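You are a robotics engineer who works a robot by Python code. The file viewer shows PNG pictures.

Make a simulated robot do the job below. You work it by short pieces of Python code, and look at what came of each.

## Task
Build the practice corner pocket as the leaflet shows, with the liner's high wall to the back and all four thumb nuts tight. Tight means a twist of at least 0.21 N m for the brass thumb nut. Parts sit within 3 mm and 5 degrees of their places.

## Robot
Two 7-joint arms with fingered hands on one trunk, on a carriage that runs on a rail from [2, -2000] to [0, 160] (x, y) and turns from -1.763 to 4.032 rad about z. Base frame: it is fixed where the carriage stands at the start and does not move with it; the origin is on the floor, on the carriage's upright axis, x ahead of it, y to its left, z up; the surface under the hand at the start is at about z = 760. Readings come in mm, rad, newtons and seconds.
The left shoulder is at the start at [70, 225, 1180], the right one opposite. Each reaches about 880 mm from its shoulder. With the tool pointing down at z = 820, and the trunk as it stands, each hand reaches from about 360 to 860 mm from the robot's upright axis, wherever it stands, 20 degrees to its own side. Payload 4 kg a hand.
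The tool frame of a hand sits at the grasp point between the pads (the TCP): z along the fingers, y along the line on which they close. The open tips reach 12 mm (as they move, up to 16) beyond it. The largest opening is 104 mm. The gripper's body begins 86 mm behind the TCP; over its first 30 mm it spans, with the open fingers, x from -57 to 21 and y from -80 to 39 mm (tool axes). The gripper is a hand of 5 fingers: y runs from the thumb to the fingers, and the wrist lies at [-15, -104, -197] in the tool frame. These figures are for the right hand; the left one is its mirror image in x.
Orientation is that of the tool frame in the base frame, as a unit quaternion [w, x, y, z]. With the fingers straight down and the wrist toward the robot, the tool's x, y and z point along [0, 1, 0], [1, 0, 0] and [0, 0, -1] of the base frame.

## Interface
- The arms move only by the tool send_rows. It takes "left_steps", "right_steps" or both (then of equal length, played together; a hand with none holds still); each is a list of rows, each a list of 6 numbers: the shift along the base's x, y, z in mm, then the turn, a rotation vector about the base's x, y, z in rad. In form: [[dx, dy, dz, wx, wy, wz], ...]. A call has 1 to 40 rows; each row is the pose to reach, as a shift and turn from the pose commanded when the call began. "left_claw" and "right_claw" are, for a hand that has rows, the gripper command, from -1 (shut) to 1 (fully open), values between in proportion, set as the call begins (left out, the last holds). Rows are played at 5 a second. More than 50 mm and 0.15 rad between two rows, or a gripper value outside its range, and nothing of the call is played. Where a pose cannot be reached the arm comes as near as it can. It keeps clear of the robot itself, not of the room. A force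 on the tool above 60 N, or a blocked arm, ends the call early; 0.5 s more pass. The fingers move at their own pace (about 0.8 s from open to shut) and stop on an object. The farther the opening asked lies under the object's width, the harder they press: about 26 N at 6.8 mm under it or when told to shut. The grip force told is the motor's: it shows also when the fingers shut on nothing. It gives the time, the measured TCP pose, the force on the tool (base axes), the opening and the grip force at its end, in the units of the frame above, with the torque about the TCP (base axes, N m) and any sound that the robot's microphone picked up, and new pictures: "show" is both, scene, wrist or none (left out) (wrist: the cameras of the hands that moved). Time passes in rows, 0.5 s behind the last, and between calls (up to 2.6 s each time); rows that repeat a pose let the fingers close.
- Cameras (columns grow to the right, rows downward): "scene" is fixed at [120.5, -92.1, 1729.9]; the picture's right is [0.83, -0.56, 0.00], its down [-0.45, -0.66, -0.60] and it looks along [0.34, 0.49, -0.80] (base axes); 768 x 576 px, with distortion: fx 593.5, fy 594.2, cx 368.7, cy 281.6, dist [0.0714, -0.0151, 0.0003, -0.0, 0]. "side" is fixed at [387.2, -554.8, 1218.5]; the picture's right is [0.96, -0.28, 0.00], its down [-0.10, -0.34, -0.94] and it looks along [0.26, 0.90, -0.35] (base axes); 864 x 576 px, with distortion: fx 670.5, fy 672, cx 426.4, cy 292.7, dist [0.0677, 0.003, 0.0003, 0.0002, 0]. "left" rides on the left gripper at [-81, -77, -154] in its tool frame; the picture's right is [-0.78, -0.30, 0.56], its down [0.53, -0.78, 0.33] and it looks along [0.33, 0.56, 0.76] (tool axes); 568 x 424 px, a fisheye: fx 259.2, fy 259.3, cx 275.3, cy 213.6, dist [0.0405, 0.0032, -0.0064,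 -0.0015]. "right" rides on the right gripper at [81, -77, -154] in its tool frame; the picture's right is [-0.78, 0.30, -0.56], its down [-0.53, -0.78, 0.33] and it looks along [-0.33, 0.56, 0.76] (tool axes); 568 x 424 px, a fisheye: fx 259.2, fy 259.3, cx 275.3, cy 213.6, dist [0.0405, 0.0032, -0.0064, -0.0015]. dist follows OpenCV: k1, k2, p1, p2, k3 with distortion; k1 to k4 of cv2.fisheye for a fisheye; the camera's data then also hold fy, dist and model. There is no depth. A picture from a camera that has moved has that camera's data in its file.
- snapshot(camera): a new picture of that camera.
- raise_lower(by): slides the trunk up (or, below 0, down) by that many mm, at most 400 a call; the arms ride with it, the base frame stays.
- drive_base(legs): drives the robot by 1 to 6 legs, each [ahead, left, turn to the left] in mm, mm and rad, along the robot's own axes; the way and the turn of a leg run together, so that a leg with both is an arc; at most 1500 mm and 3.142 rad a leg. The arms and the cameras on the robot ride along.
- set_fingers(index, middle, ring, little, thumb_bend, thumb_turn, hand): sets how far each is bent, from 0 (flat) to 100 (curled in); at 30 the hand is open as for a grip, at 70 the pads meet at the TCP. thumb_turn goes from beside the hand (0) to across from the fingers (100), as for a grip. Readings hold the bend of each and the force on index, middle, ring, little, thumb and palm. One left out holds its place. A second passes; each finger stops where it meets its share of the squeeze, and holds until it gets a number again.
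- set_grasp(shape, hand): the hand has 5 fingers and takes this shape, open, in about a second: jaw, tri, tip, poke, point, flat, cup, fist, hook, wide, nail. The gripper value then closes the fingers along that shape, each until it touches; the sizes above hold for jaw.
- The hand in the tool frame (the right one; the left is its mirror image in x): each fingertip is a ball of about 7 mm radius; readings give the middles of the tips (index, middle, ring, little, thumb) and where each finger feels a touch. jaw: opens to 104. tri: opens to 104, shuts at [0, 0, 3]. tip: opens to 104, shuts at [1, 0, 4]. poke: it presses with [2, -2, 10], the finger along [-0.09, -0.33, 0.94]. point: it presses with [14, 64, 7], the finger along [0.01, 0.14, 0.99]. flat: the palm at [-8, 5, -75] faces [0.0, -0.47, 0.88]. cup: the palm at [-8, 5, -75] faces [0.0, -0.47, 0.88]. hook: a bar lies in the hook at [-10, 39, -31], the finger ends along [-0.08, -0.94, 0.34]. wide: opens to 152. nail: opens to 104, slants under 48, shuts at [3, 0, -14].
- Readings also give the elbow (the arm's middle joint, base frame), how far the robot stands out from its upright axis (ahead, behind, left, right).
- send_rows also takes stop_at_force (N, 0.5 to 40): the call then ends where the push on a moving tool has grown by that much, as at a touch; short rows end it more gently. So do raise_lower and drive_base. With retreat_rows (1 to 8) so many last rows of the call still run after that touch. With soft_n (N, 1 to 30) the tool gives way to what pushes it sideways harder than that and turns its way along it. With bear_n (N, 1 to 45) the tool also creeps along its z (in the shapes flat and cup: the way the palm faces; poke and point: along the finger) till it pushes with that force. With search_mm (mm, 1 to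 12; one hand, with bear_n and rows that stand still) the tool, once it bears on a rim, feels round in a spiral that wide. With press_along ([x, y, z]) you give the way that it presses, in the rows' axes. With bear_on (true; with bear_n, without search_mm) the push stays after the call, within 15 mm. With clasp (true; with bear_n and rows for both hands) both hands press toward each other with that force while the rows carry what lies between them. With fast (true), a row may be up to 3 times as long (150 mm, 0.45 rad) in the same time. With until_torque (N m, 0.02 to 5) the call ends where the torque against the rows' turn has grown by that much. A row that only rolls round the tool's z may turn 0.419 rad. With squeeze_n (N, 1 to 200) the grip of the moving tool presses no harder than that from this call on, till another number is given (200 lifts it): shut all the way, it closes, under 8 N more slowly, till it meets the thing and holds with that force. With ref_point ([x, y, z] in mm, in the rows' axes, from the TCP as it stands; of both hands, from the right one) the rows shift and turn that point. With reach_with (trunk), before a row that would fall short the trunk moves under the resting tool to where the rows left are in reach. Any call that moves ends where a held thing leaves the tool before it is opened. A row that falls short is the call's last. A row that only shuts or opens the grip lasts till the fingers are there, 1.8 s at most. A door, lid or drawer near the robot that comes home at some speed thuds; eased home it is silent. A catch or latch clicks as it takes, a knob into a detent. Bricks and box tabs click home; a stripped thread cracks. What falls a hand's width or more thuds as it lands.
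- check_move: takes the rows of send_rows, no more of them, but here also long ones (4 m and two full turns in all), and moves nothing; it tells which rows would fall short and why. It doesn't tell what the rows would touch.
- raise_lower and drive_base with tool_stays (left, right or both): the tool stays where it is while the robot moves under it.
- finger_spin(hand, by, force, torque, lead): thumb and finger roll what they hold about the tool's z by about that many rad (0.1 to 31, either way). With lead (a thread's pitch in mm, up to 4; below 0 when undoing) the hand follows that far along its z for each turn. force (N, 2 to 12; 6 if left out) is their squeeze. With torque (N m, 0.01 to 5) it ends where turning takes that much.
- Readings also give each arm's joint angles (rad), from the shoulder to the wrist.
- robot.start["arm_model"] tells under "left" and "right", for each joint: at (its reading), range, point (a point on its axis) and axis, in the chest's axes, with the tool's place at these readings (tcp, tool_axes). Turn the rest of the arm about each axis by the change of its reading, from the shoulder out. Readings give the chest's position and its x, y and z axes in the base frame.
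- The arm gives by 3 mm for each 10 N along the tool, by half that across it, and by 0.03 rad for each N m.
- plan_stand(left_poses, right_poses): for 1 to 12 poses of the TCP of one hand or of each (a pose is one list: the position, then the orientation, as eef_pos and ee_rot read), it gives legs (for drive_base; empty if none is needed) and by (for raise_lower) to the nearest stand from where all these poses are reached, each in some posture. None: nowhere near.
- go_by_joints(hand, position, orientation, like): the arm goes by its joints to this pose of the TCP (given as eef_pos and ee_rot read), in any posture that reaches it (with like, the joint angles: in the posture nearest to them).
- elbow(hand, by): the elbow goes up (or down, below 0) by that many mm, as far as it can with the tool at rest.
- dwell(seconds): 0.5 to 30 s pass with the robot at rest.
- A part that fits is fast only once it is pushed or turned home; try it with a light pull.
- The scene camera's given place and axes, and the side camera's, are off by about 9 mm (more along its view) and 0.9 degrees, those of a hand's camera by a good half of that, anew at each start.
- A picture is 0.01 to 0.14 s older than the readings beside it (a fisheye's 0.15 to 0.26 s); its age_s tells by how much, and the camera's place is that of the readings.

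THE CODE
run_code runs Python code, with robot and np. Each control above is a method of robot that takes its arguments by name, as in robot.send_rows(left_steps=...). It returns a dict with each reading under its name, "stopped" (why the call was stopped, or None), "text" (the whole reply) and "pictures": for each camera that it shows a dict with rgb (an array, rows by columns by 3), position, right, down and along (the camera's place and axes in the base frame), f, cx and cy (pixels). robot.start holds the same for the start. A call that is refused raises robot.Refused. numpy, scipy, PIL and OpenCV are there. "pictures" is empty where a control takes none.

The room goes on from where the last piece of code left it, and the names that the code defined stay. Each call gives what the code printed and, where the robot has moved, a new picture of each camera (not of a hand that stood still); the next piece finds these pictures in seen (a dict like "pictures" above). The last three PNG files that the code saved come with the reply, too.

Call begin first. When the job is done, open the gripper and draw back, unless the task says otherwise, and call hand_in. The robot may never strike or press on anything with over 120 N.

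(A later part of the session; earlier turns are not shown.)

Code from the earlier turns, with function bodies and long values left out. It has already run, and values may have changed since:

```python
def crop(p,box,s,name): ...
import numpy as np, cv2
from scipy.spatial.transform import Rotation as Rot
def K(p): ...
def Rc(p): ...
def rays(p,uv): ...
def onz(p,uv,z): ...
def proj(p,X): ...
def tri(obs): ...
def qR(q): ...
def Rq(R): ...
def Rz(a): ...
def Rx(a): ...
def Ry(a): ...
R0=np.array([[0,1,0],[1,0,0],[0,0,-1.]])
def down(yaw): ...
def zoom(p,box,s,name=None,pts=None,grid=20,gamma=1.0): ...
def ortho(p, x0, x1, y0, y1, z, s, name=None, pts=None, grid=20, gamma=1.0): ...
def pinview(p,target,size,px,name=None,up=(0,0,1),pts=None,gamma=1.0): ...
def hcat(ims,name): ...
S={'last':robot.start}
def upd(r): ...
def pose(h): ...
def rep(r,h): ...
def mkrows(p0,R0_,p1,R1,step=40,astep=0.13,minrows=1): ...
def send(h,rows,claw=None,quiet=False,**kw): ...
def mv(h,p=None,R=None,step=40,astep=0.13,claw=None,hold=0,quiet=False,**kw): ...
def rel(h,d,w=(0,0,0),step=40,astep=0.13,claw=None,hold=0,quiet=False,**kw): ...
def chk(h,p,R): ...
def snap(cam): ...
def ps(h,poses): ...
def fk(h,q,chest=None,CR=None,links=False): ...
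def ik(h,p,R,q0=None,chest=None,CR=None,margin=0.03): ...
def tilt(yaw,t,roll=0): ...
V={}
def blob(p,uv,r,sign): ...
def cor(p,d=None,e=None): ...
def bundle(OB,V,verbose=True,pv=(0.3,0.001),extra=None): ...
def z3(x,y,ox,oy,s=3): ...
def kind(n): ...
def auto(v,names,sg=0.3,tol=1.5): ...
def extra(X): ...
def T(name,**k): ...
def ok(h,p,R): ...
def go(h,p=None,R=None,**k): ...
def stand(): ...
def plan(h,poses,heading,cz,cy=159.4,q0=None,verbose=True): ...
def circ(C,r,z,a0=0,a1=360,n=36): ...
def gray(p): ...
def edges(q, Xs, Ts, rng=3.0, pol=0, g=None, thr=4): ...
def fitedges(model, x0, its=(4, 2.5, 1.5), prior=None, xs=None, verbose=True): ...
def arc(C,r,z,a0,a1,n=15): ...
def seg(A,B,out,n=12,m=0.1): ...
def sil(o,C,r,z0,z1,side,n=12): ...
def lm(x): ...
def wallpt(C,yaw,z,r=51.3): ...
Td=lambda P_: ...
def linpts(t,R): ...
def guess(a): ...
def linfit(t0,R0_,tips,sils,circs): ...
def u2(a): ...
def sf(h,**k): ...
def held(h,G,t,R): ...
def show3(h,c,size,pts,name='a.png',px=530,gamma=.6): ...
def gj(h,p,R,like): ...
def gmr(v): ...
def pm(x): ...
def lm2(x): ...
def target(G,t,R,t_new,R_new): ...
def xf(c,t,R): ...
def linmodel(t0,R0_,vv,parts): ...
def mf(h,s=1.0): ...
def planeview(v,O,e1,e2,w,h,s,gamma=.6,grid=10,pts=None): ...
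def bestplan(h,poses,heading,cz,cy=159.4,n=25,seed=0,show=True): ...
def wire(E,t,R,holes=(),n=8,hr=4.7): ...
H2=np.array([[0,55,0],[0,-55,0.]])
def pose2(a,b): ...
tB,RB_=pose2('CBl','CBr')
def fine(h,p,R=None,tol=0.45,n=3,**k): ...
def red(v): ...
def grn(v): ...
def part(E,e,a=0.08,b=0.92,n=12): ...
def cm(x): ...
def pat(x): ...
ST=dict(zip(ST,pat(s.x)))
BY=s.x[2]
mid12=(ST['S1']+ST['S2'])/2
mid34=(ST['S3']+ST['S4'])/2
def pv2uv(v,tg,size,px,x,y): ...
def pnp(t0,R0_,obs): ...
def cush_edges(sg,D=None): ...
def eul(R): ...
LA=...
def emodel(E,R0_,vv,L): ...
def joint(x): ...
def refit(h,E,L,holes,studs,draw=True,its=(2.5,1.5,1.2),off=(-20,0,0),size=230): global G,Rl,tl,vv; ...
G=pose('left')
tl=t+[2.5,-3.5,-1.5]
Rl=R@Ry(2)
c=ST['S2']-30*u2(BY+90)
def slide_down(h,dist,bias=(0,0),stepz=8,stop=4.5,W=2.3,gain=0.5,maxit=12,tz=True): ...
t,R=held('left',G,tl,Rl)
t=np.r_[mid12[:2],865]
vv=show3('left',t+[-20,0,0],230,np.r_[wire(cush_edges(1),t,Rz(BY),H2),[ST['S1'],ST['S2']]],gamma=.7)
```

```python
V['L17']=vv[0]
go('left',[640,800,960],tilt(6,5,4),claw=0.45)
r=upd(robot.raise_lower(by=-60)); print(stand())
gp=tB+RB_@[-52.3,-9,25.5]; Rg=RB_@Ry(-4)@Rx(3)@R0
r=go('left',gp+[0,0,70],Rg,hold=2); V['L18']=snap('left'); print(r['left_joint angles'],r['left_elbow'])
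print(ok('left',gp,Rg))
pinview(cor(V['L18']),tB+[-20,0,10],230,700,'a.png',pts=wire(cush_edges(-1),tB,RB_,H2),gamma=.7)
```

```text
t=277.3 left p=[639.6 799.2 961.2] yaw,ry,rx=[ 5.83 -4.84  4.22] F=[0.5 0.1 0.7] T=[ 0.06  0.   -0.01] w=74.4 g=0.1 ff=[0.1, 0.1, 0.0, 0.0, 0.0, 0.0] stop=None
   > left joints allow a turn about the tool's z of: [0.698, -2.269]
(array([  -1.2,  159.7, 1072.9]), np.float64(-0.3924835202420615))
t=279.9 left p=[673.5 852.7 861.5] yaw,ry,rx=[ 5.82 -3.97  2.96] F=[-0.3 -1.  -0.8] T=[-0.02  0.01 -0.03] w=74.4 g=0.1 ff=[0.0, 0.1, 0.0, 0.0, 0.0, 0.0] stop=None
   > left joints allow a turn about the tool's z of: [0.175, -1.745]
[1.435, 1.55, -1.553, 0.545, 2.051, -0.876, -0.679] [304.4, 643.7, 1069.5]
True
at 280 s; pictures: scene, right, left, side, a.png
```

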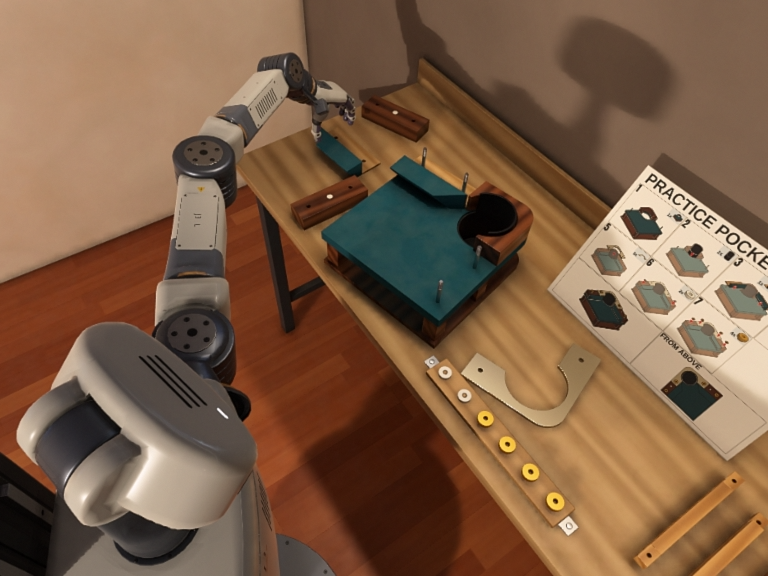

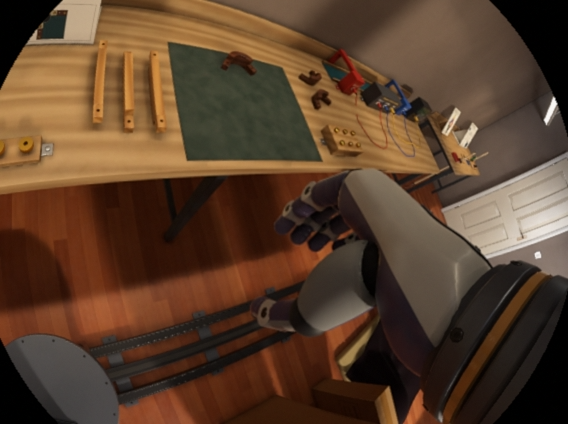

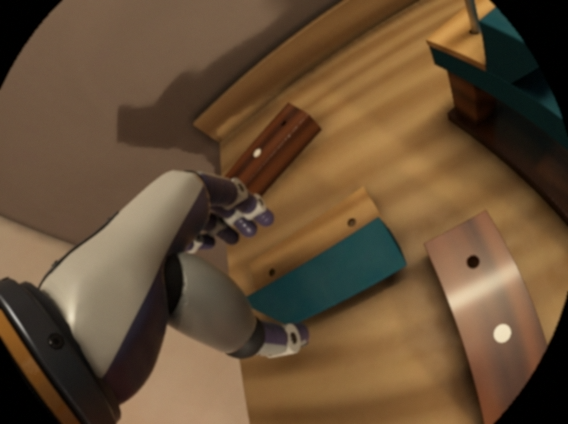

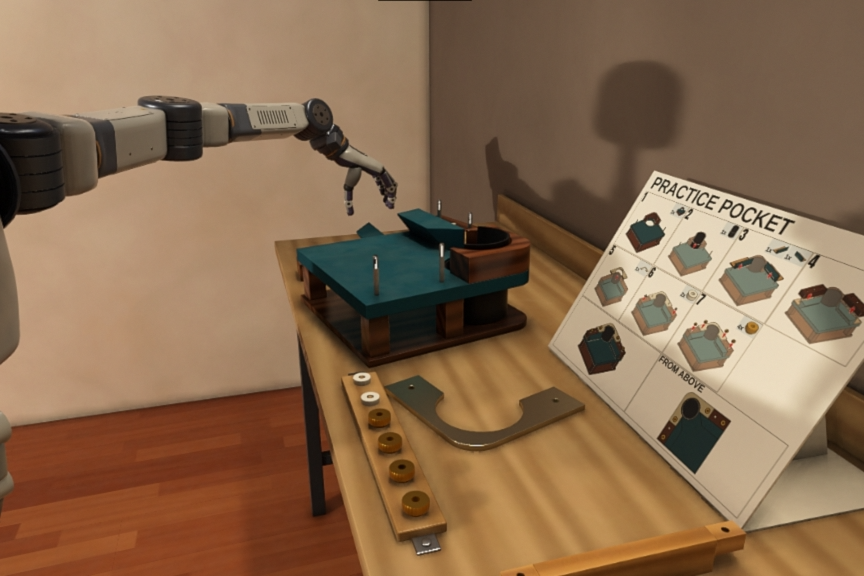

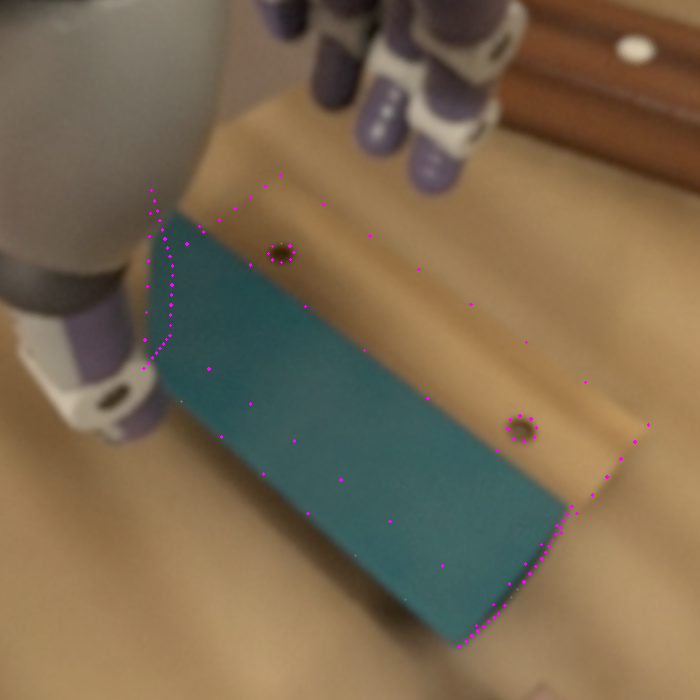

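```python
go('left',gp+[0,0,32],Rg)
r=go('left',gp,Rg,step=7,stop_at_force=4,hold=1)
r=send('left',[[0]*6]*3,claw=0.0,squeeze_n=16)
r=send('left',[[0]*6]*7,claw=-0.7); print(r['left_fingertips'])
G=pose('left'); tl,Rl=tB.copy(),RB_.copy()
r=rel('left',[0,0,20],step=5,hold=2); print(r['left_fingertips']); F=mf('left',1)
assert F[2]<-1.7
r=upd(robot.raise_lower(by=80)); p1,R1=pose('left')
go('left',[p1[0],p1[1],965],R1,step=20)
go('left',[620,640,985],tilt(-35,4,3),step=25,astep=.08)
RS=Rz(BY-90); pt,Rt=target(G,tl,Rl,mid34+[0,0,35],RS); r=go('left',pt,Rt,step=25,astep=.08,hold=2); print(r['left_fingertips'],r['left_elbow'],r['left_joint angles'])
t,R=held('left',G,tl,Rl); tg=t+R@[-20,0,0]; vv=show3('left',tg,230,np.r_[wire(cush_edges(-1),t,R,H2),[ST['S3'],ST['S4']]],gamma=.7)
```

```text
t=281.3 left p=[674.3 849.  821.6] yaw,ry,rx=[ 6.46 -4.15  3.09] F=[0.4 0.3 0.1] T=[0.02 0.02 0.03] w=74.4 g=0.0 ff=[0.1, 0.0, 0.1, 0.0, 0.0, 0.0] stop=None
   > left joints allow a turn about the tool's z of: [0.175, -0.175]
t=283.7 left p=[672.6 854.9 794.5] yaw,ry,rx=[ 5.97 -4.22  3.03] F=[ 0.5 -0.2  0.8] T=[-0.02  0.01 -0.01] w=74.4 g=0.2 ff=[0.0, 0.1, 0.2, 0.1, 0.0, 0.1] stop=None
   > left joints allow a turn about the tool's z of: [0.0, -0.175]
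t=285.2 left p=[672.7 854.5 794.4] yaw,ry,rx=[ 5.81 -4.29  2.95] F=[-0.2  0.3  0.1] T=[0.   0.   0.02] w=52.3 g=0.0 ff=[0.0, 0.0, 0.0, 0.0, 0.0, 0.0] stop=None
   > left joints allow a turn about the tool's z of: [0.0, -0.175]
t=287.2 left p=[671.2 853.  793.2] yaw,ry,rx=[ 5.97 -4.3   3.1 ] F=[ 0.  -0.1  0.3] T=[ 0.03 -0.14 -0.05] w=39.6 g=16.1 ff=[8.8, 4.7, 3.0, 0.1, 15.6, 0.1] stop=None
   > left joints allow a turn about the tool's z of: [0.0, -0.175]
[[-6.0, 27.1, 4.1], [11.7, 27.4, 3.9], [28.2, 27.2, -0.4], [43.2, 23.4, -12.7], [-0.9, -27.2, 3.1]]
t=288.5 left p=[671.4 855.5 812.2] yaw,ry,rx=[ 5.98 -4.13  2.95] F=[-0.7  0.3 -1.2] T=[0.   0.08 0.  ] w=39.5 g=15.9 ff=[8.9, 4.9, 3.1, 0.0, 14.7, 0.0] stop=None
   > left joints allow a turn about the tool's z of: [0.0, -0.175]
[[-6.0, 27.1, 4.1], [11.7, 27.4, 3.9], [28.2, 27.2, -0.4], [43.2, 23.4, -12.7], [0.4, -26.7, 2.0]]
  mean F [-0.06, -0.02, -2.26] T [-0.03, 0.04, 0.0] p [671.4, 855.4, 812.0]
t=292.3 left p=[672.3 854.6 966.4] yaw,ry,rx=[ 5.98 -4.13  2.95] F=[-0.2  0.3 -2.5] T=[-0.02  0.02  0.01] w=39.4 g=15.7 ff=[8.7, 4.6, 3.2, 0.1, 14.5, 0.1] stop=None
   > left joints allow a turn about the tool's z of: [0.0, -1.745]
t=294.6 left p=[619.5 640.5 985.2] yaw,ry,rx=[-35.44  -3.83   3.18] F=[ 0.2 -0.3 -2.4] T=[0.06 0.05 0.06] w=39.4 g=15.9 ff=[8.4, 4.7, 2.9, 0.0, 13.8, 0.0] stop=None
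   > left joints allow a turn about the tool's z of: [1.396, -2.618]
t=297.3 left p=[608.9 399.1 982. ] yaw,ry,rx=[-77.14  -4.5    3.07] F=[ 0.8  0.3 -2.2] T=[ 0.05  0.   -0.01] w=39.6 g=16.3 ff=[8.2, 4.6, 2.9, 0.0, 13.8, 0.0] stop=None
   > left joints allow a turn about the tool's z of: [2.269, -3.491]
[[-6.0, 27.1, 4.1], [11.7, 27.4, 3.9], [27.2, 27.2, 0.4], [43.2, 23.4, -12.7], [-0.1, -27.2, 3.3]] [293.9, 649.1, 1146.8] [1.494, 1.581, -1.422, 1.677, 2.126, -1.147, -0.974]
at 297 s; pictures: scene, right, left, side, a.png
```

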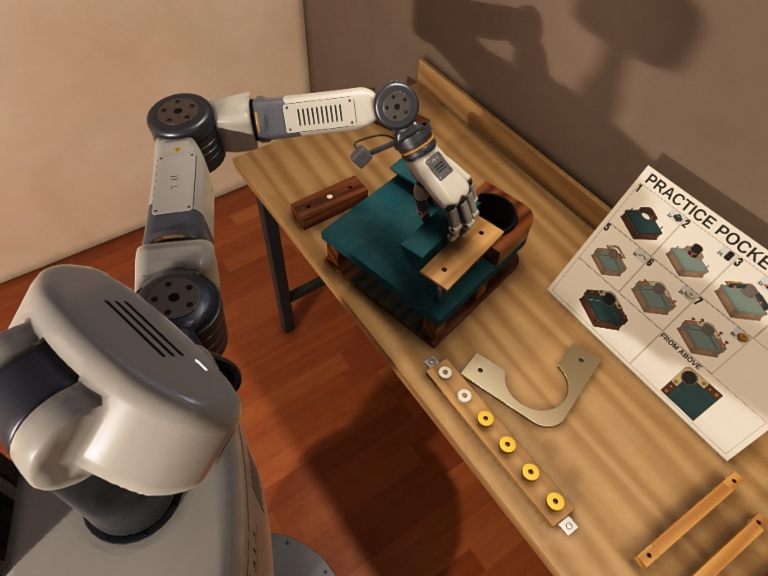

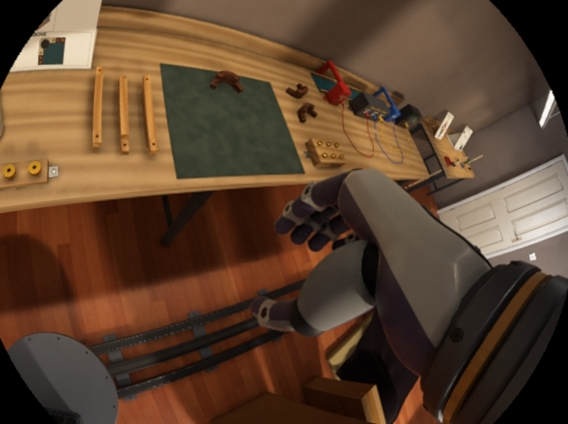

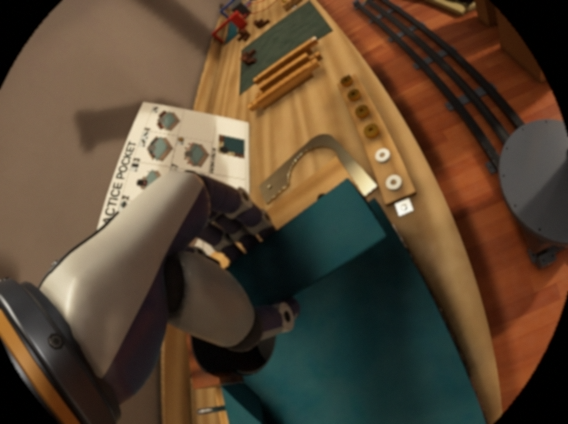

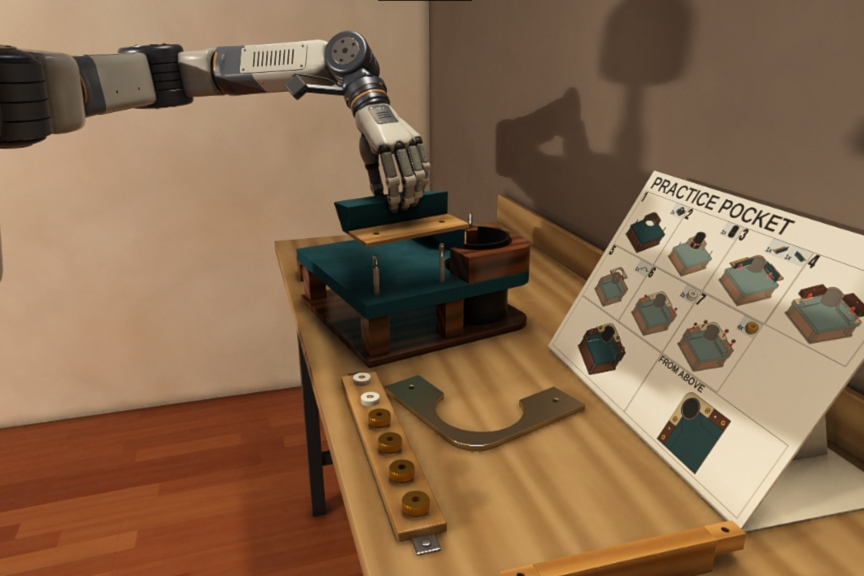

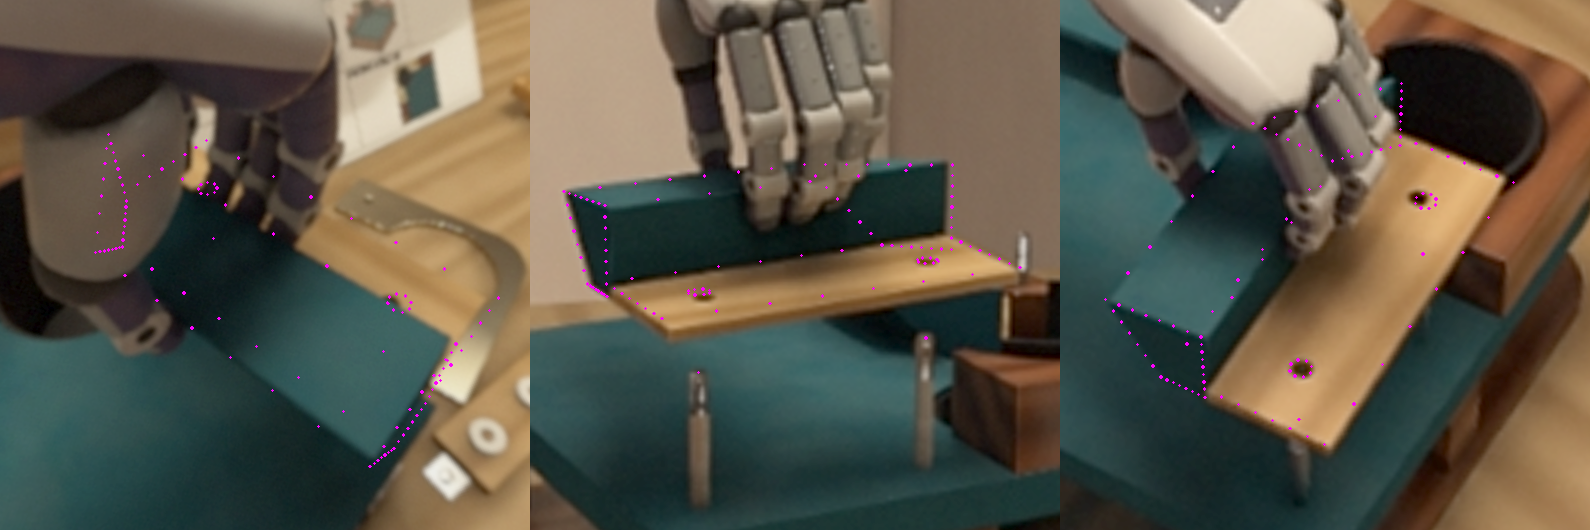

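```python
_ce2=cush_edges
def cush_edges(sg,D=None):
    E=_ce2(sg,D); E['root']=(E['fsq'][0],E['fbev'][0],[1,0,0]); return E
EB=cush_edges(-1)
LB=[(0,'back',.03,.33,1,red),(0,'sq',.05,.9,1,red),(0,'nose',.05,.4,-1,grn),
(1,'nose',.03,.45,1,red),(1,'sslope',.1,.6,1,red),(1,'bvert',.1,.9,1,red),(1,'root',.05,.95,1,red),(1,'fl',.05,.9,-1,gray),(1,'back',.8,.97,1,red),(1,'back',.03,.35,1,grn),(1,'fbev',.1,.5,-1,gray),
(2,'root',.03,.4,1,red),(2,'fl',.05,.95,-1,red),(2,'fbev',.15,.9,-1,red),(2,'fsq',.1,.9,-1,red),(2,'back',.03,.3,-1,grn),(2,'sq',.1,.9,-1,grn)]
def holetri(holes,ks=(1,2),r=(4.5,3.6)):
    out=[]
    for hh in holes@Rl.T+tl:
        ob=[(vv[k],blob(vv[k],proj(vv[k],hh)[0],rr,-1)) for k,rr in zip(ks,r)]
        out.append(tri(ob)[0])
    return np.array(out)
S34=[ST['S3'],ST['S4']]
refit('left',EB,LB,H2,S34,draw=False,its=(3.5,2.5,1.5,1.2)); print('tri',holetri(H2)-S34)
pt,Rt=target(G,tl,Rl,mid34+[0,0,11],RS); go('left',pt,Rt,step=6,astep=.03,hold=1); fine('left',pt,Rt,n=2)
refit('left',EB,LB,H2,S34); print('tri',holetri(H2)-S34)
```

```text
fit [629.36 350.74 953.06   0.06   0.     0.03] n 180 med 0.29 [(11, -0.26), (7, -0.28), (12, -0.28), (12, -0.15), (12, 0.51), (12, 0.49), (12, -0.21), (12, -0.25), (0, None), (0, None), (12, 0.01), (12, -0.14), (12, -0.4), (12, -0.44), (12, -0.36), (12, 0.32), (12, 0.28)]
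moved in grip [ 1.05  2.65 -2.33] [3.33 0.13 1.74] eul [-75.37   3.07   0.63]
holes - studs [[1.0, 4.2, 33.7], [2.0, 0.0, 32.5]]
tri [[ 0.88  4.5  33.49]
 [ 2.46 -0.24 32.63]]
t=298.9 left p=[609.2 398.9 958.4] yaw,ry,rx=[-79.45  -7.24   2.33] F=[ 0.1  0.  -2. ] T=[ 0.01 -0.01  0.02] w=39.5 g=16.5 ff=[8.1, 4.7, 3.4, 0.0, 14.2, 0.0] stop=None
   > left joints allow a turn about the tool's z of: [2.269, -3.491]
fine 1 [-0.02  0.63 -0.9 ] [-0.35 -0.15 -0.15]
fit [627.79 349.64 930.12   0.01  -0.02  -0.02] n 160 med 0.25 [(7, 0.1), (6, -0.21), (0, None), (12, -0.14), (12, 0.34), (12, 0.55), (12, -0.17), (12, -0.01), (0, None), (0, None), (12, 0.0), (12, -0.21), (12, -0.58), (12, -0.26), (9, -0.4), (12, 0.39), (12, 0.23)]
moved in grip [-0.02  0.58 -0.34] [ 0.48 -1.36 -1.17] eul [-78.95  -0.18   1.5 ]
holes - studs [[0.1, -0.2, 11.6], [-0.3, 2.2, 8.7]]
tri [[-0.42 -0.71 11.87]
 [-0.26  1.82  9.23]]
at 300 s; pictures: scene, left, side, a.png
```

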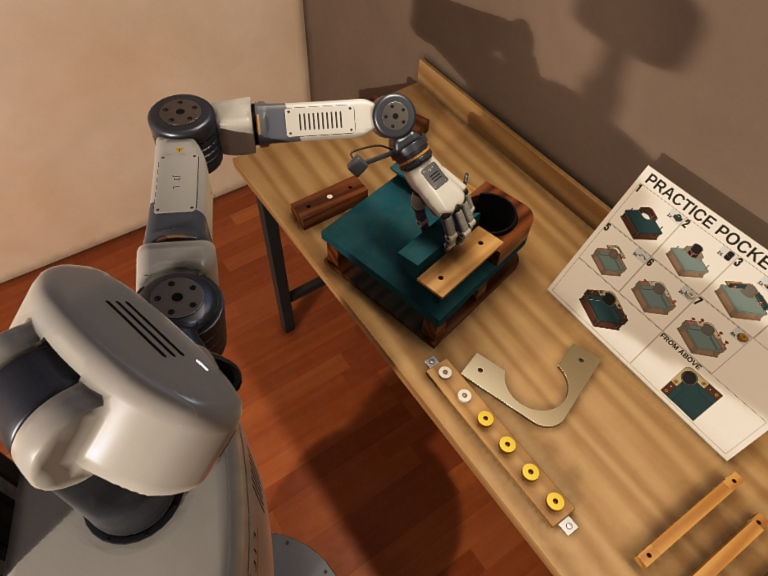

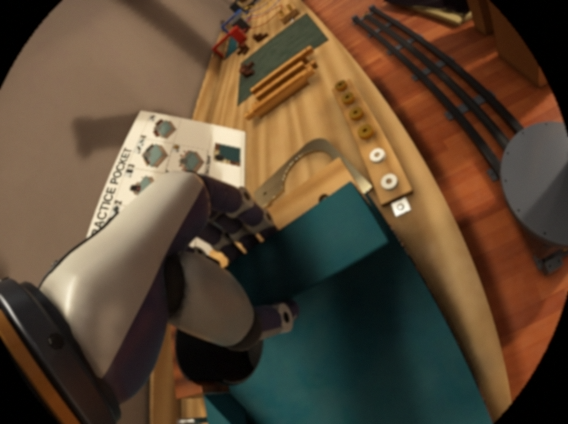

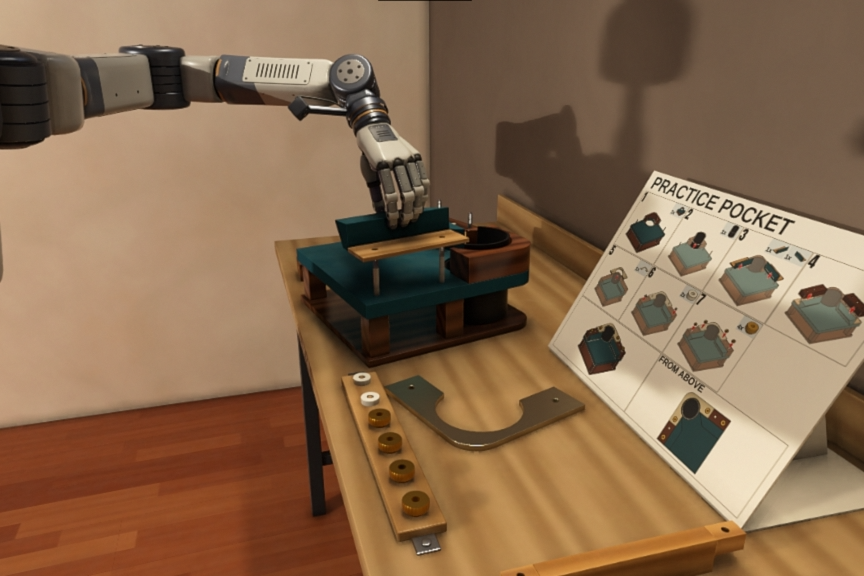

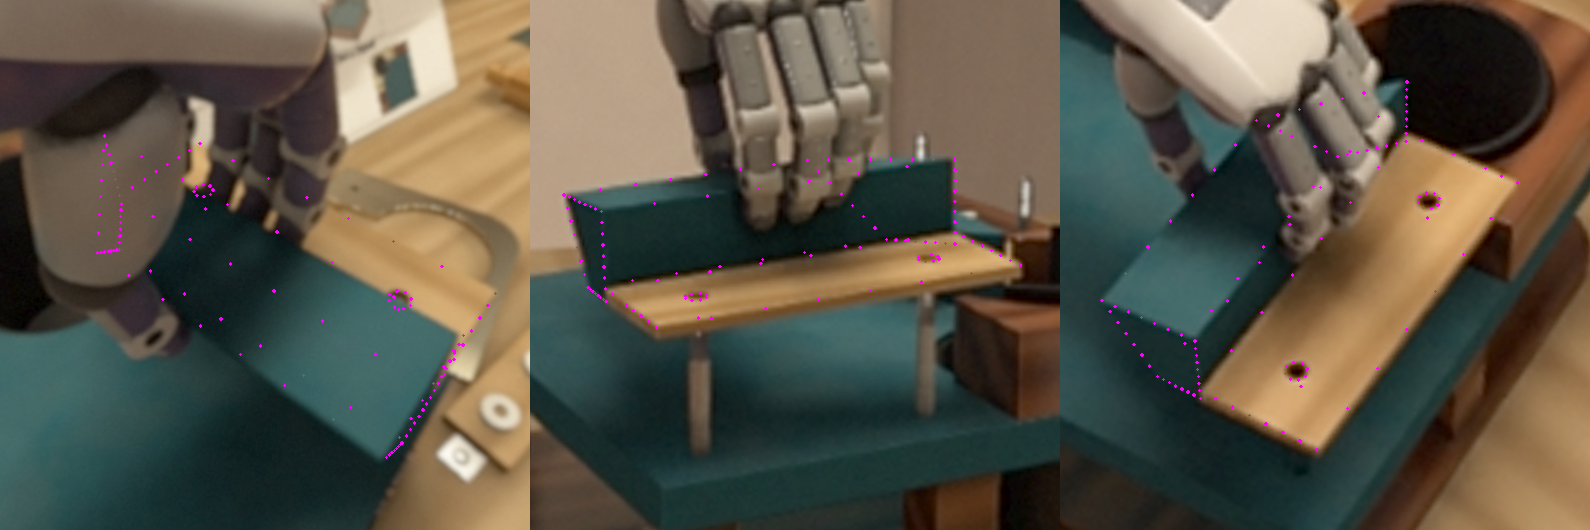

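```python
def servo(h,E,L,holes,studs,tgt,RS,n=4,tol=0.9,**k):
    for i in range(n):
        pt,Rt=target(G,tl,Rl,tgt,RS); p0,Rr=pose(h)
        send(h,[np.r_[pt-p0,Rot.from_matrix(Rt@Rr.T).as_rotvec()]]*3,quiet=True)
        refit(h,E,L,holes,studs,**k)
        e=(holes@Rl.T+tl-np.array(studs))[:,:2]
        if np.linalg.norm(e-e.mean(0),axis=1).max()<0.45 and np.linalg.norm(e.mean(0))<tol*1.5: return e.mean(0)
    return None
e=servo('left',EB,LB,H2,S34,mid34+[0,0,10],RS); print(e,'tri',holetri(H2)-S34)
if e is not None:
    r=send('left',[[-e[0],-e[1],-z,0,0,0] for z in np.arange(1,15,1.0)],stop_at_force=2.5); mf('left')
    refit('left',EB,LB,H2,S34)
```

```text
fit [627.36 348.63 929.75  -0.    -0.    -0.01] n 173 med 0.27 [(10, -0.35), (2, -0.27), (12, -0.32), (12, -0.21), (12, 0.39), (12, 0.71), (12, -0.16), (12, -0.19), (0, None), (0, None), (12, -0.0), (12, -0.23), (12, -0.48), (12, -0.27), (11, -0.39), (12, 0.21), (12, 0.16)]
moved in grip [-0.95 -0.53  0.12] [-0.14 -0.28 -0.32] eul [-77.88   0.12   0.09]
holes - studs [[-0.5, -0.2, 9.8], [-0.6, 0.2, 9.7]]
[-0.54 -0.01] tri [[-0.6   0.2   9.75]
 [-0.16 -0.17 10.  ]]
t=304.0 left p=[609.6 399.1 941.8] yaw,ry,rx=[-77.98  -7.48   0.94] F=[-0.2 -1.  -1.7] T=[-0.01 -0.02 -0.07] w=38.2 g=16.1 ff=[8.3, 5.0, 2.4, 0.0, 13.3, 0.0] stop=None
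   > left joints allow a turn about the tool's z of: [2.269, -3.491]
  mean F [0.78, -1.02, -2.08] T [0.03, -0.04, -0.05] p [609.5, 399.3, 942.0]
fit [627.67 348.4  915.85   0.     0.     0.  ] n 170 med 0.23 [(11, -0.3), (4, -0.36), (12, -0.35), (12, -0.32), (12, 0.28), (7, 0.77), (12, -0.08), (12, -0.18), (0, None), (0, None), (12, -0.0), (12, -0.26), (12, -0.45), (12, -0.23), (10, -0.32), (12, 0.11), (12, 0.15)]
moved in grip [ 0.25 -0.6   0.57] [0.28 0.07 0.1 ] eul [-77.88   0.4    0.2 ]
holes - studs [[-0.2, -0.5, -4.0], [-0.3, 0.0, -4.3]]
at 305 s; pictures: scene, left, side, a.png
```

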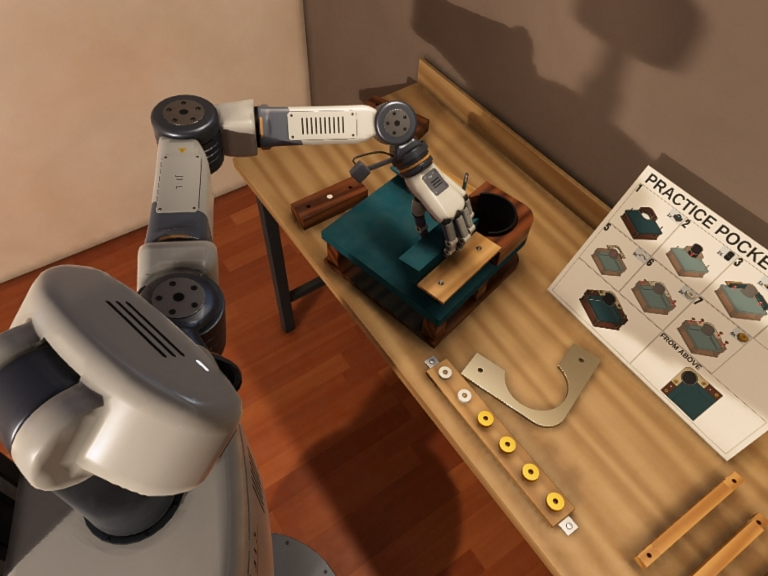

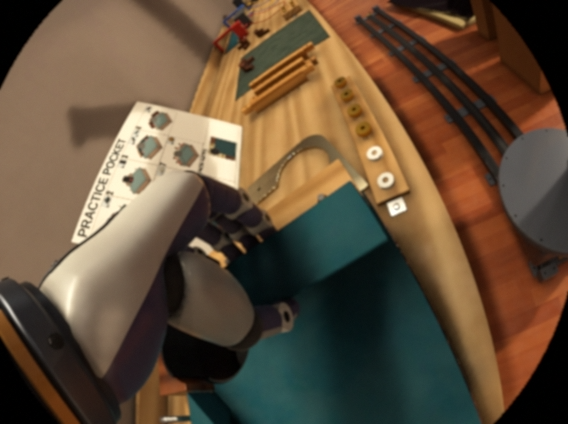

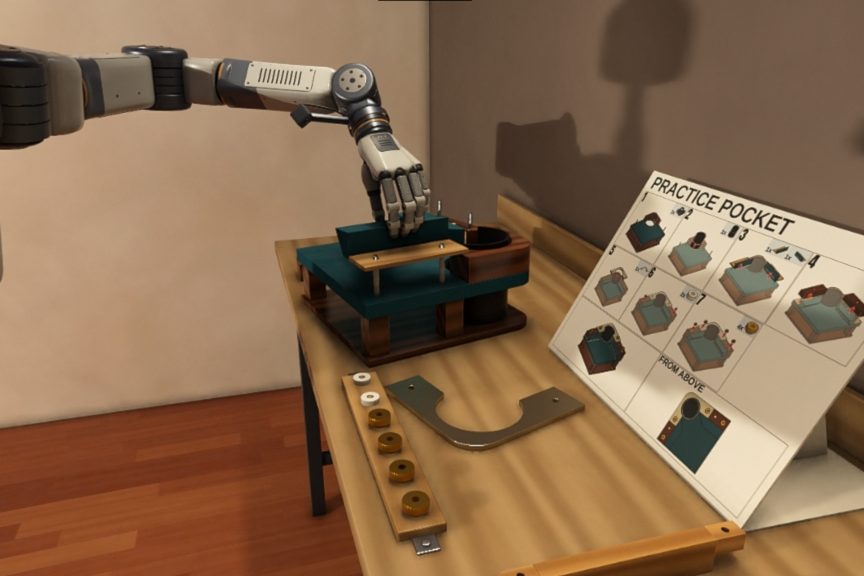

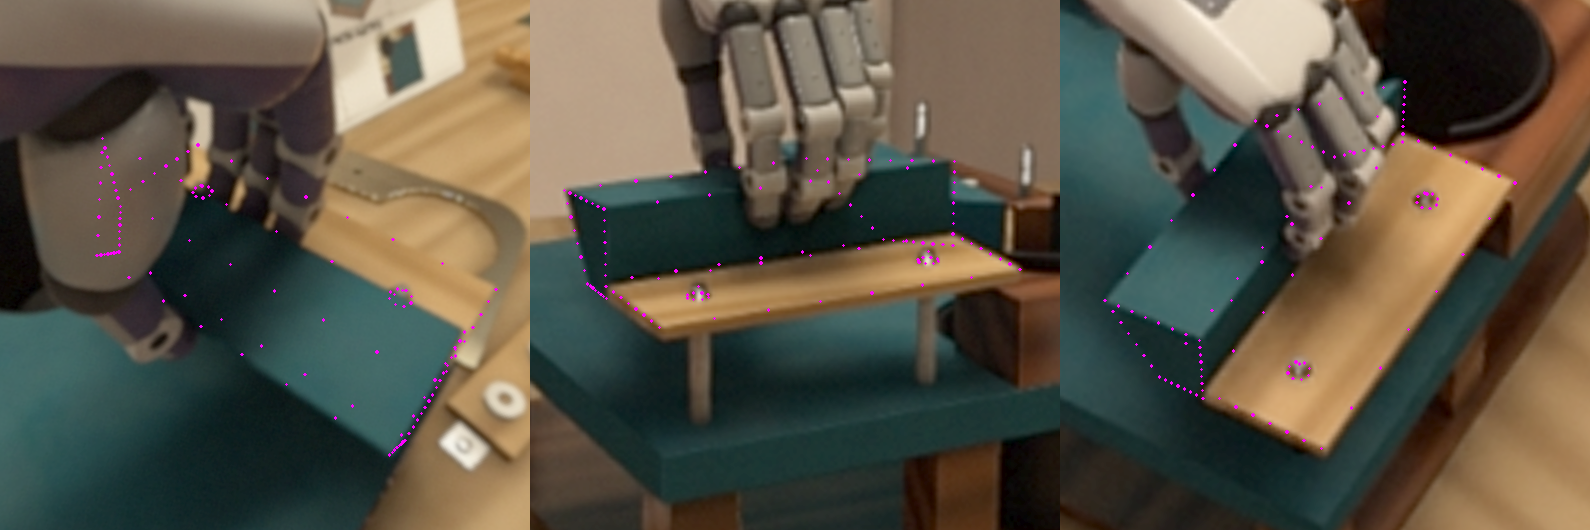

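```python
print(slide_down('left',18,bias=1.0*u2(BY)[:2],stepz=5,stop=4))
print(held('left',G,tl,Rl)[0])
refit('left',EB,LB,H2,S34)
```

```text
mean F [0.26, -1.29, -2.15] T [-0.02, -0.05, -0.05] p [609.5, 399.3, 942.0]
  mean F [-0.2, -0.14, -2.07] T [0.0, -0.06, -0.04] p [608.7, 397.8, 937.7]
  mean F [0.44, 0.52, 1.21] T [-0.11, -0.07, -0.01] p [607.6, 398.1, 933.6]
   stop None
8.399999999999977
[625.84 347.05 907.79]
fit [626.65 347.8  908.08  -0.    -0.     0.01] n 172 med 0.30 [(11, -0.23), (8, -0.86), (12, -0.43), (12, -0.31), (12, 0.63), (4, 0.39), (12, -0.17), (12, -0.3), (0, None), (0, None), (12, -0.07), (12, -0.22), (12, -0.54), (12, -0.3), (11, -0.13), (12, 0.11), (12, 0.51)]
moved in grip [0.81 0.75 0.28] [-0.26 -0.09  0.37] eul [-77.51  -0.23   0.3 ]
holes - studs [[-1.3, -0.7, -11.6], [-1.2, -0.9, -12.2]]
at 310 s; pictures: scene, left, side, a.png
```

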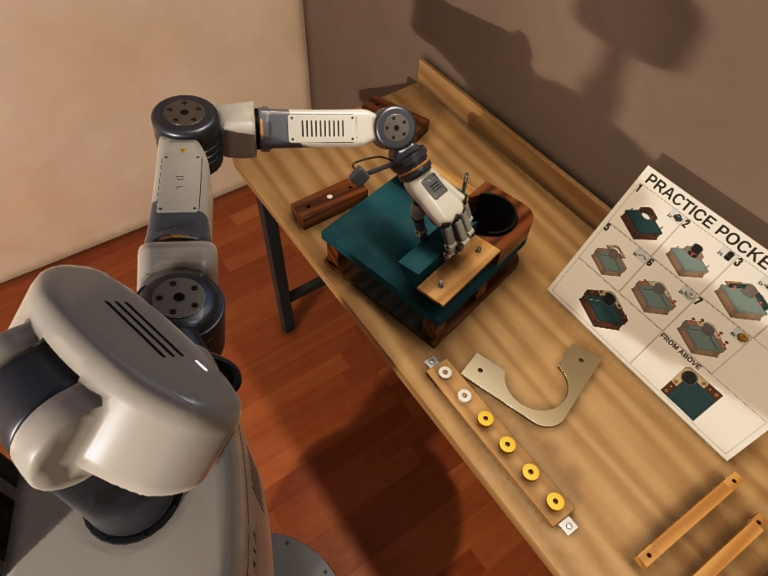

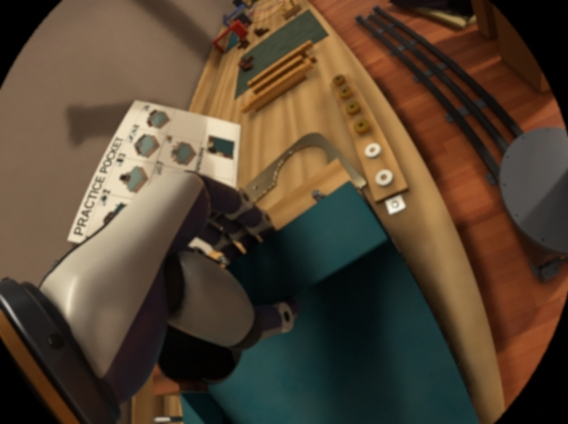

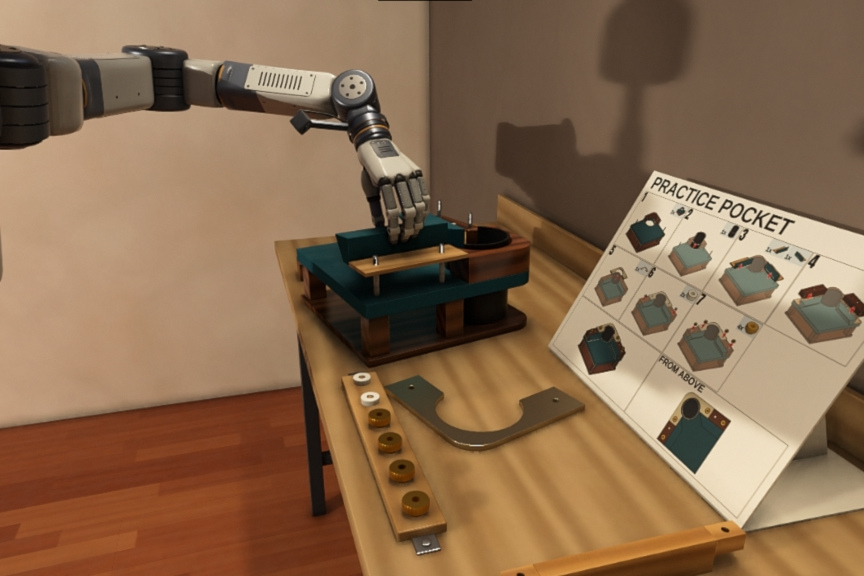

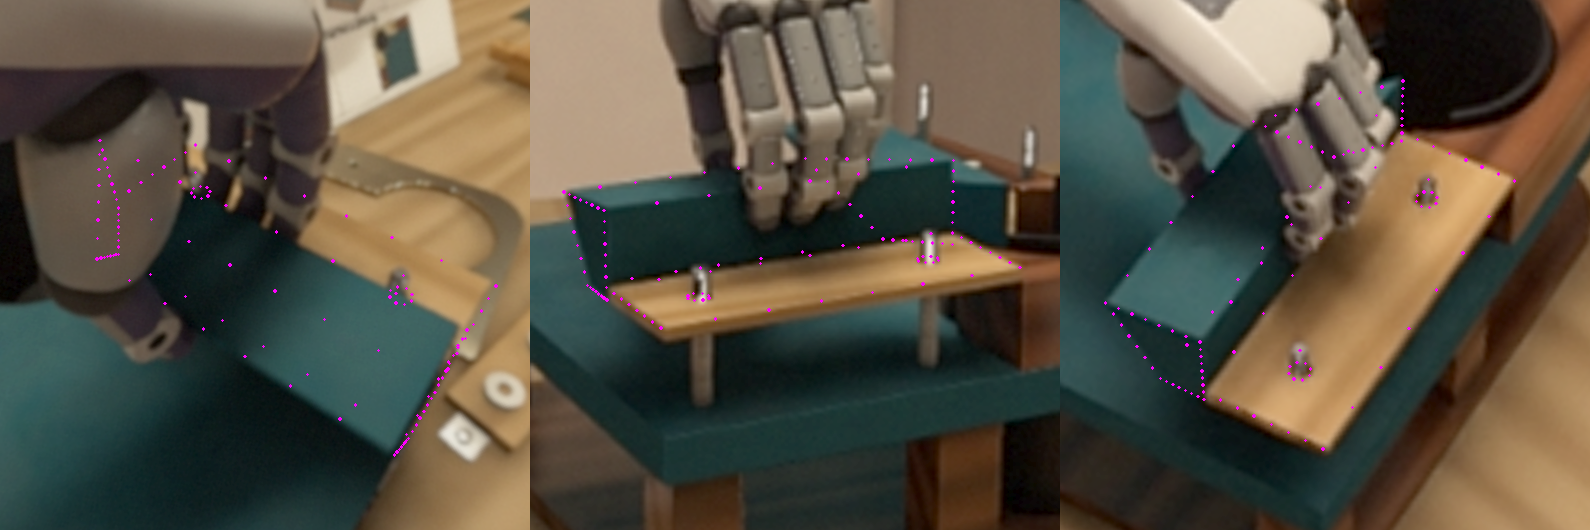

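```python
send('left',[[0.5,0.3,2,0,0,0],[1.0,0.7,2,0,0,0],[1.0,0.7,2,0,0,0]]); mf('left')
refit('left',EB,LB,H2,S34,draw=False)
e=(H2@Rl.T+tl-np.array(S34))[:,:2].mean(0)-[-0.2,-0.1]
r=send('left',[[-e[0],-e[1],-z,0,0,0] for z in np.arange(0,11,1.0)],stop_at_force=3); mf('left')
refit('left',EB,LB,H2,S34)
```

```text
t=310.2 left p=[608.  398.4 934.2] yaw,ry,rx=[-78.09  -7.59   0.94] F=[ 0.6 -1.5 -2.7] T=[-0.06 -0.03 -0.07] w=38.6 g=15.7 ff=[8.5, 5.3, 2.8, 0.0, 14.0, 0.0] stop=None
   > left joints allow a turn about the tool's z of: [2.269, -3.491]
  mean F [-0.06, -1.0, -2.35] T [-0.02, 0.0, -0.04] p [608.1, 398.9, 934.7]
fit [627.31 348.73 907.36   0.02  -0.01  -0.02] n 155 med 0.16 [(10, 0.17), (4, -0.21), (0, None), (12, -0.21), (12, 0.17), (4, 0.82), (12, -0.11), (12, 0.01), (0, None), (0, None), (12, 0.01), (12, -0.24), (12, -0.43), (12, -0.17), (11, -0.28), (12, 0.23), (12, 0.15)]
moved in grip [ 0.29 -0.01 -1.45] [ 1.   -0.54 -0.99] eul [-78.5    1.     0.85]
holes - studs [[-0.4, -0.7, -11.8], [-0.8, 0.9, -13.5]]
t=313.2 left p=[609.  398.  931.2] yaw,ry,rx=[-77.88  -7.62   1.15] F=[ 0.1 -0.3 -1.7] T=[-0.05 -0.09 -0.05] w=37.2 g=16.8 ff=[8.4, 5.1, 2.2, 0.7, 13.9, 0.0] stop=stopped in row 8 (left hand): the force on the tool changed by as much as was asked; the commanded pose now lies on the row's line, as far along as the tool got
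   > left joints allow a turn about the tool's z of: [2.269, -3.491]
   > stopped in row 8 (left hand): the force on the tool changed by as much as was asked; the commanded pose now lies on the row's line, as far along as the tool got
  mean F [-1.23, -1.19, -1.07] T [0.0, -0.08, -0.07] p [609.2, 398.3, 931.2]
fit [627.6  347.97 904.85   0.01  -0.02   0.01] n 160 med 0.18 [(8, -0.74), (0, None), (12, -0.14), (12, -0.04), (12, 0.1), (4, 0.8), (12, -0.26), (12, -0.16), (0, None), (0, None), (12, -0.01), (12, 0.09), (12, -0.19), (12, -0.19), (10, -0.41), (12, 0.55), (12, 0.06)]
moved in grip [-0.93 -0.12  0.84] [ 0.42 -1.31  0.45] eul [-78.01   1.02   2.43]
holes - studs [[-0.3, -1.1, -12.8], [-0.3, -0.3, -17.5]]
at 314 s; pictures: scene, side, a.png
```

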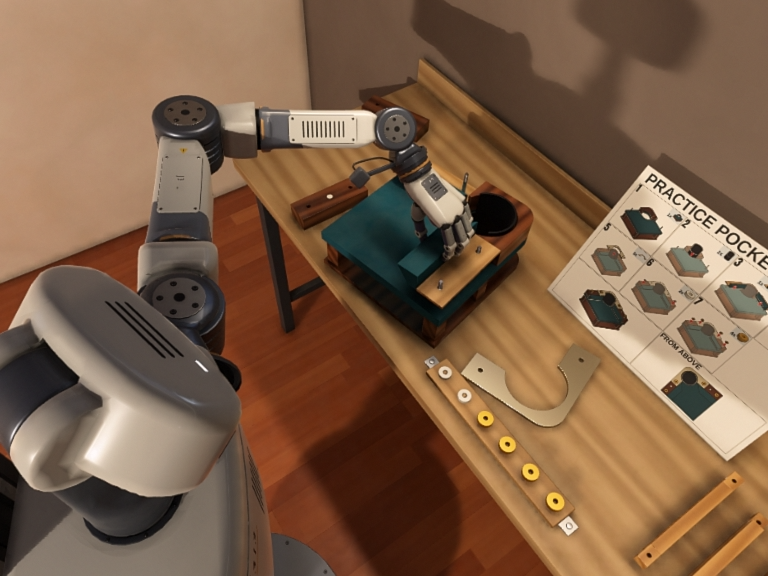

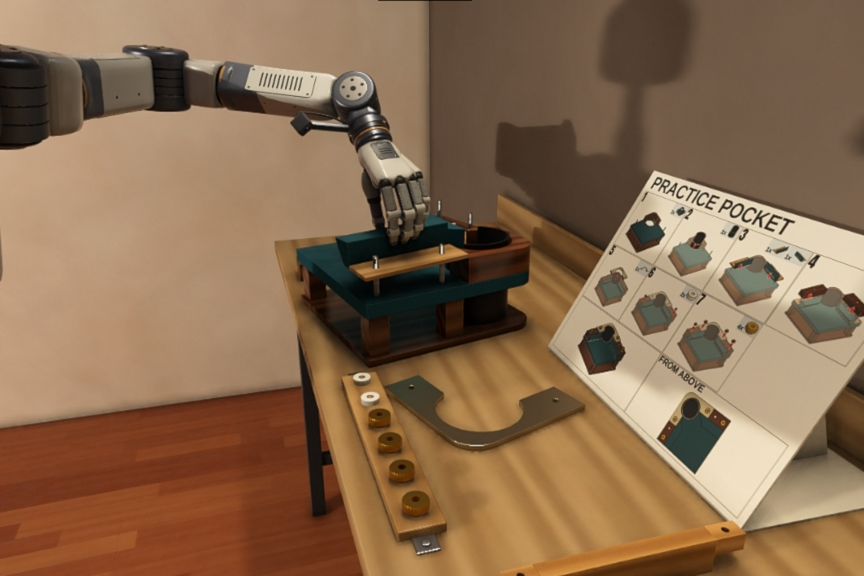

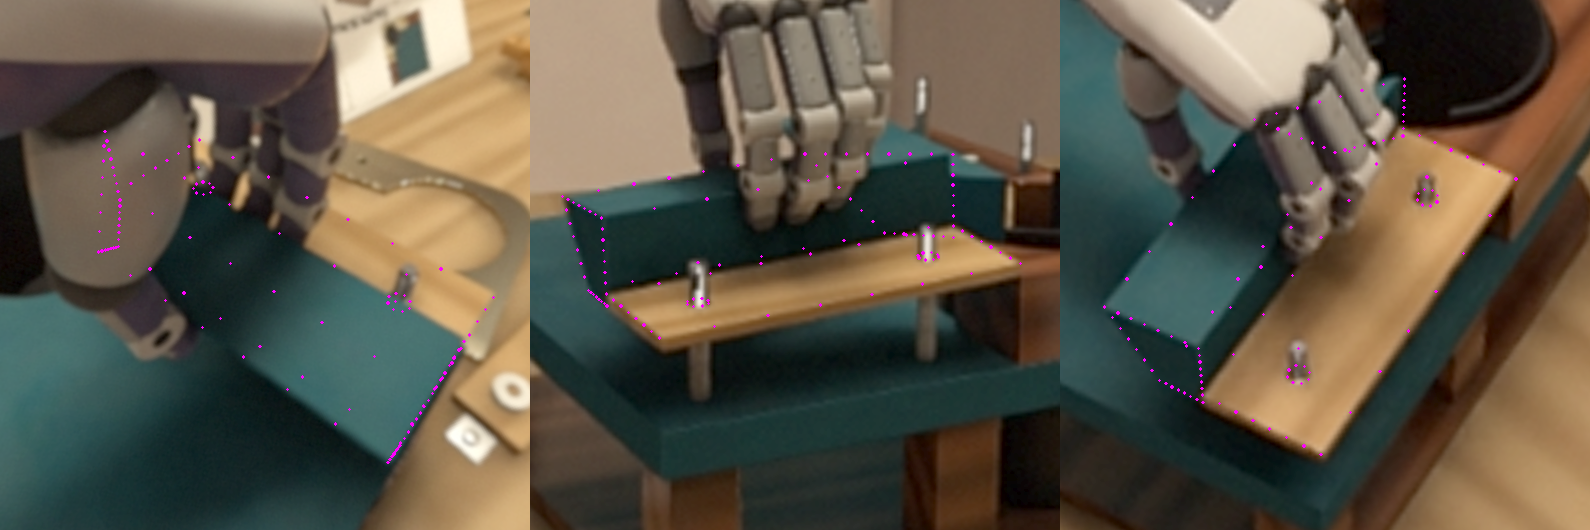

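```python
rows=[[-0.5+1.3*np.cos(a),0.6+1.3*np.sin(a),-0.2*i,0,0,0.006] for i,a in enumerate(np.linspace(np.pi/2,np.pi/2+4*np.pi,14))]+[[-0.5,0.6,-3,0,0,0.006]]
r=send('left',rows,stop_at_force=6); mf('left')
refit('left',EB,LB,H2,S34)
```

```text
t=317.4 left p=[608.2 397.1 929.9] yaw,ry,rx=[-77.87  -7.72   1.03] F=[-2.7 -1.1  1.4] T=[-0.12 -0.28 -0.17] w=37.6 g=16.0 ff=[8.4, 4.9, 2.8, 4.7, 14.9, 0.0] stop=None
   > left joints allow a turn about the tool's z of: [2.269, -3.491]
  mean F [-1.49, -1.87, 1.39] T [-0.1, -0.27, -0.2] p [608.2, 397.1, 929.8]
fit [627.04 348.22 903.53   0.01  -0.02  -0.  ] n 156 med 0.28 [(2, 0.46), (12, -0.28), (0, None), (12, -0.15), (12, 0.44), (4, 0.44), (12, -0.32), (12, -0.06), (0, None), (0, None), (12, -0.02), (12, -0.05), (12, -0.31), (12, -0.31), (12, -0.2), (12, 0.49), (12, 0.39)]
moved in grip [ 0.33  1.47 -0.03] [ 0.55 -0.92 -0.17] eul [-78.05   1.25   3.43]
holes - studs [[-0.9, -0.9, -13.2], [-0.9, 0.1, -19.8]]
at 318 s; pictures: scene, side, a.png
```

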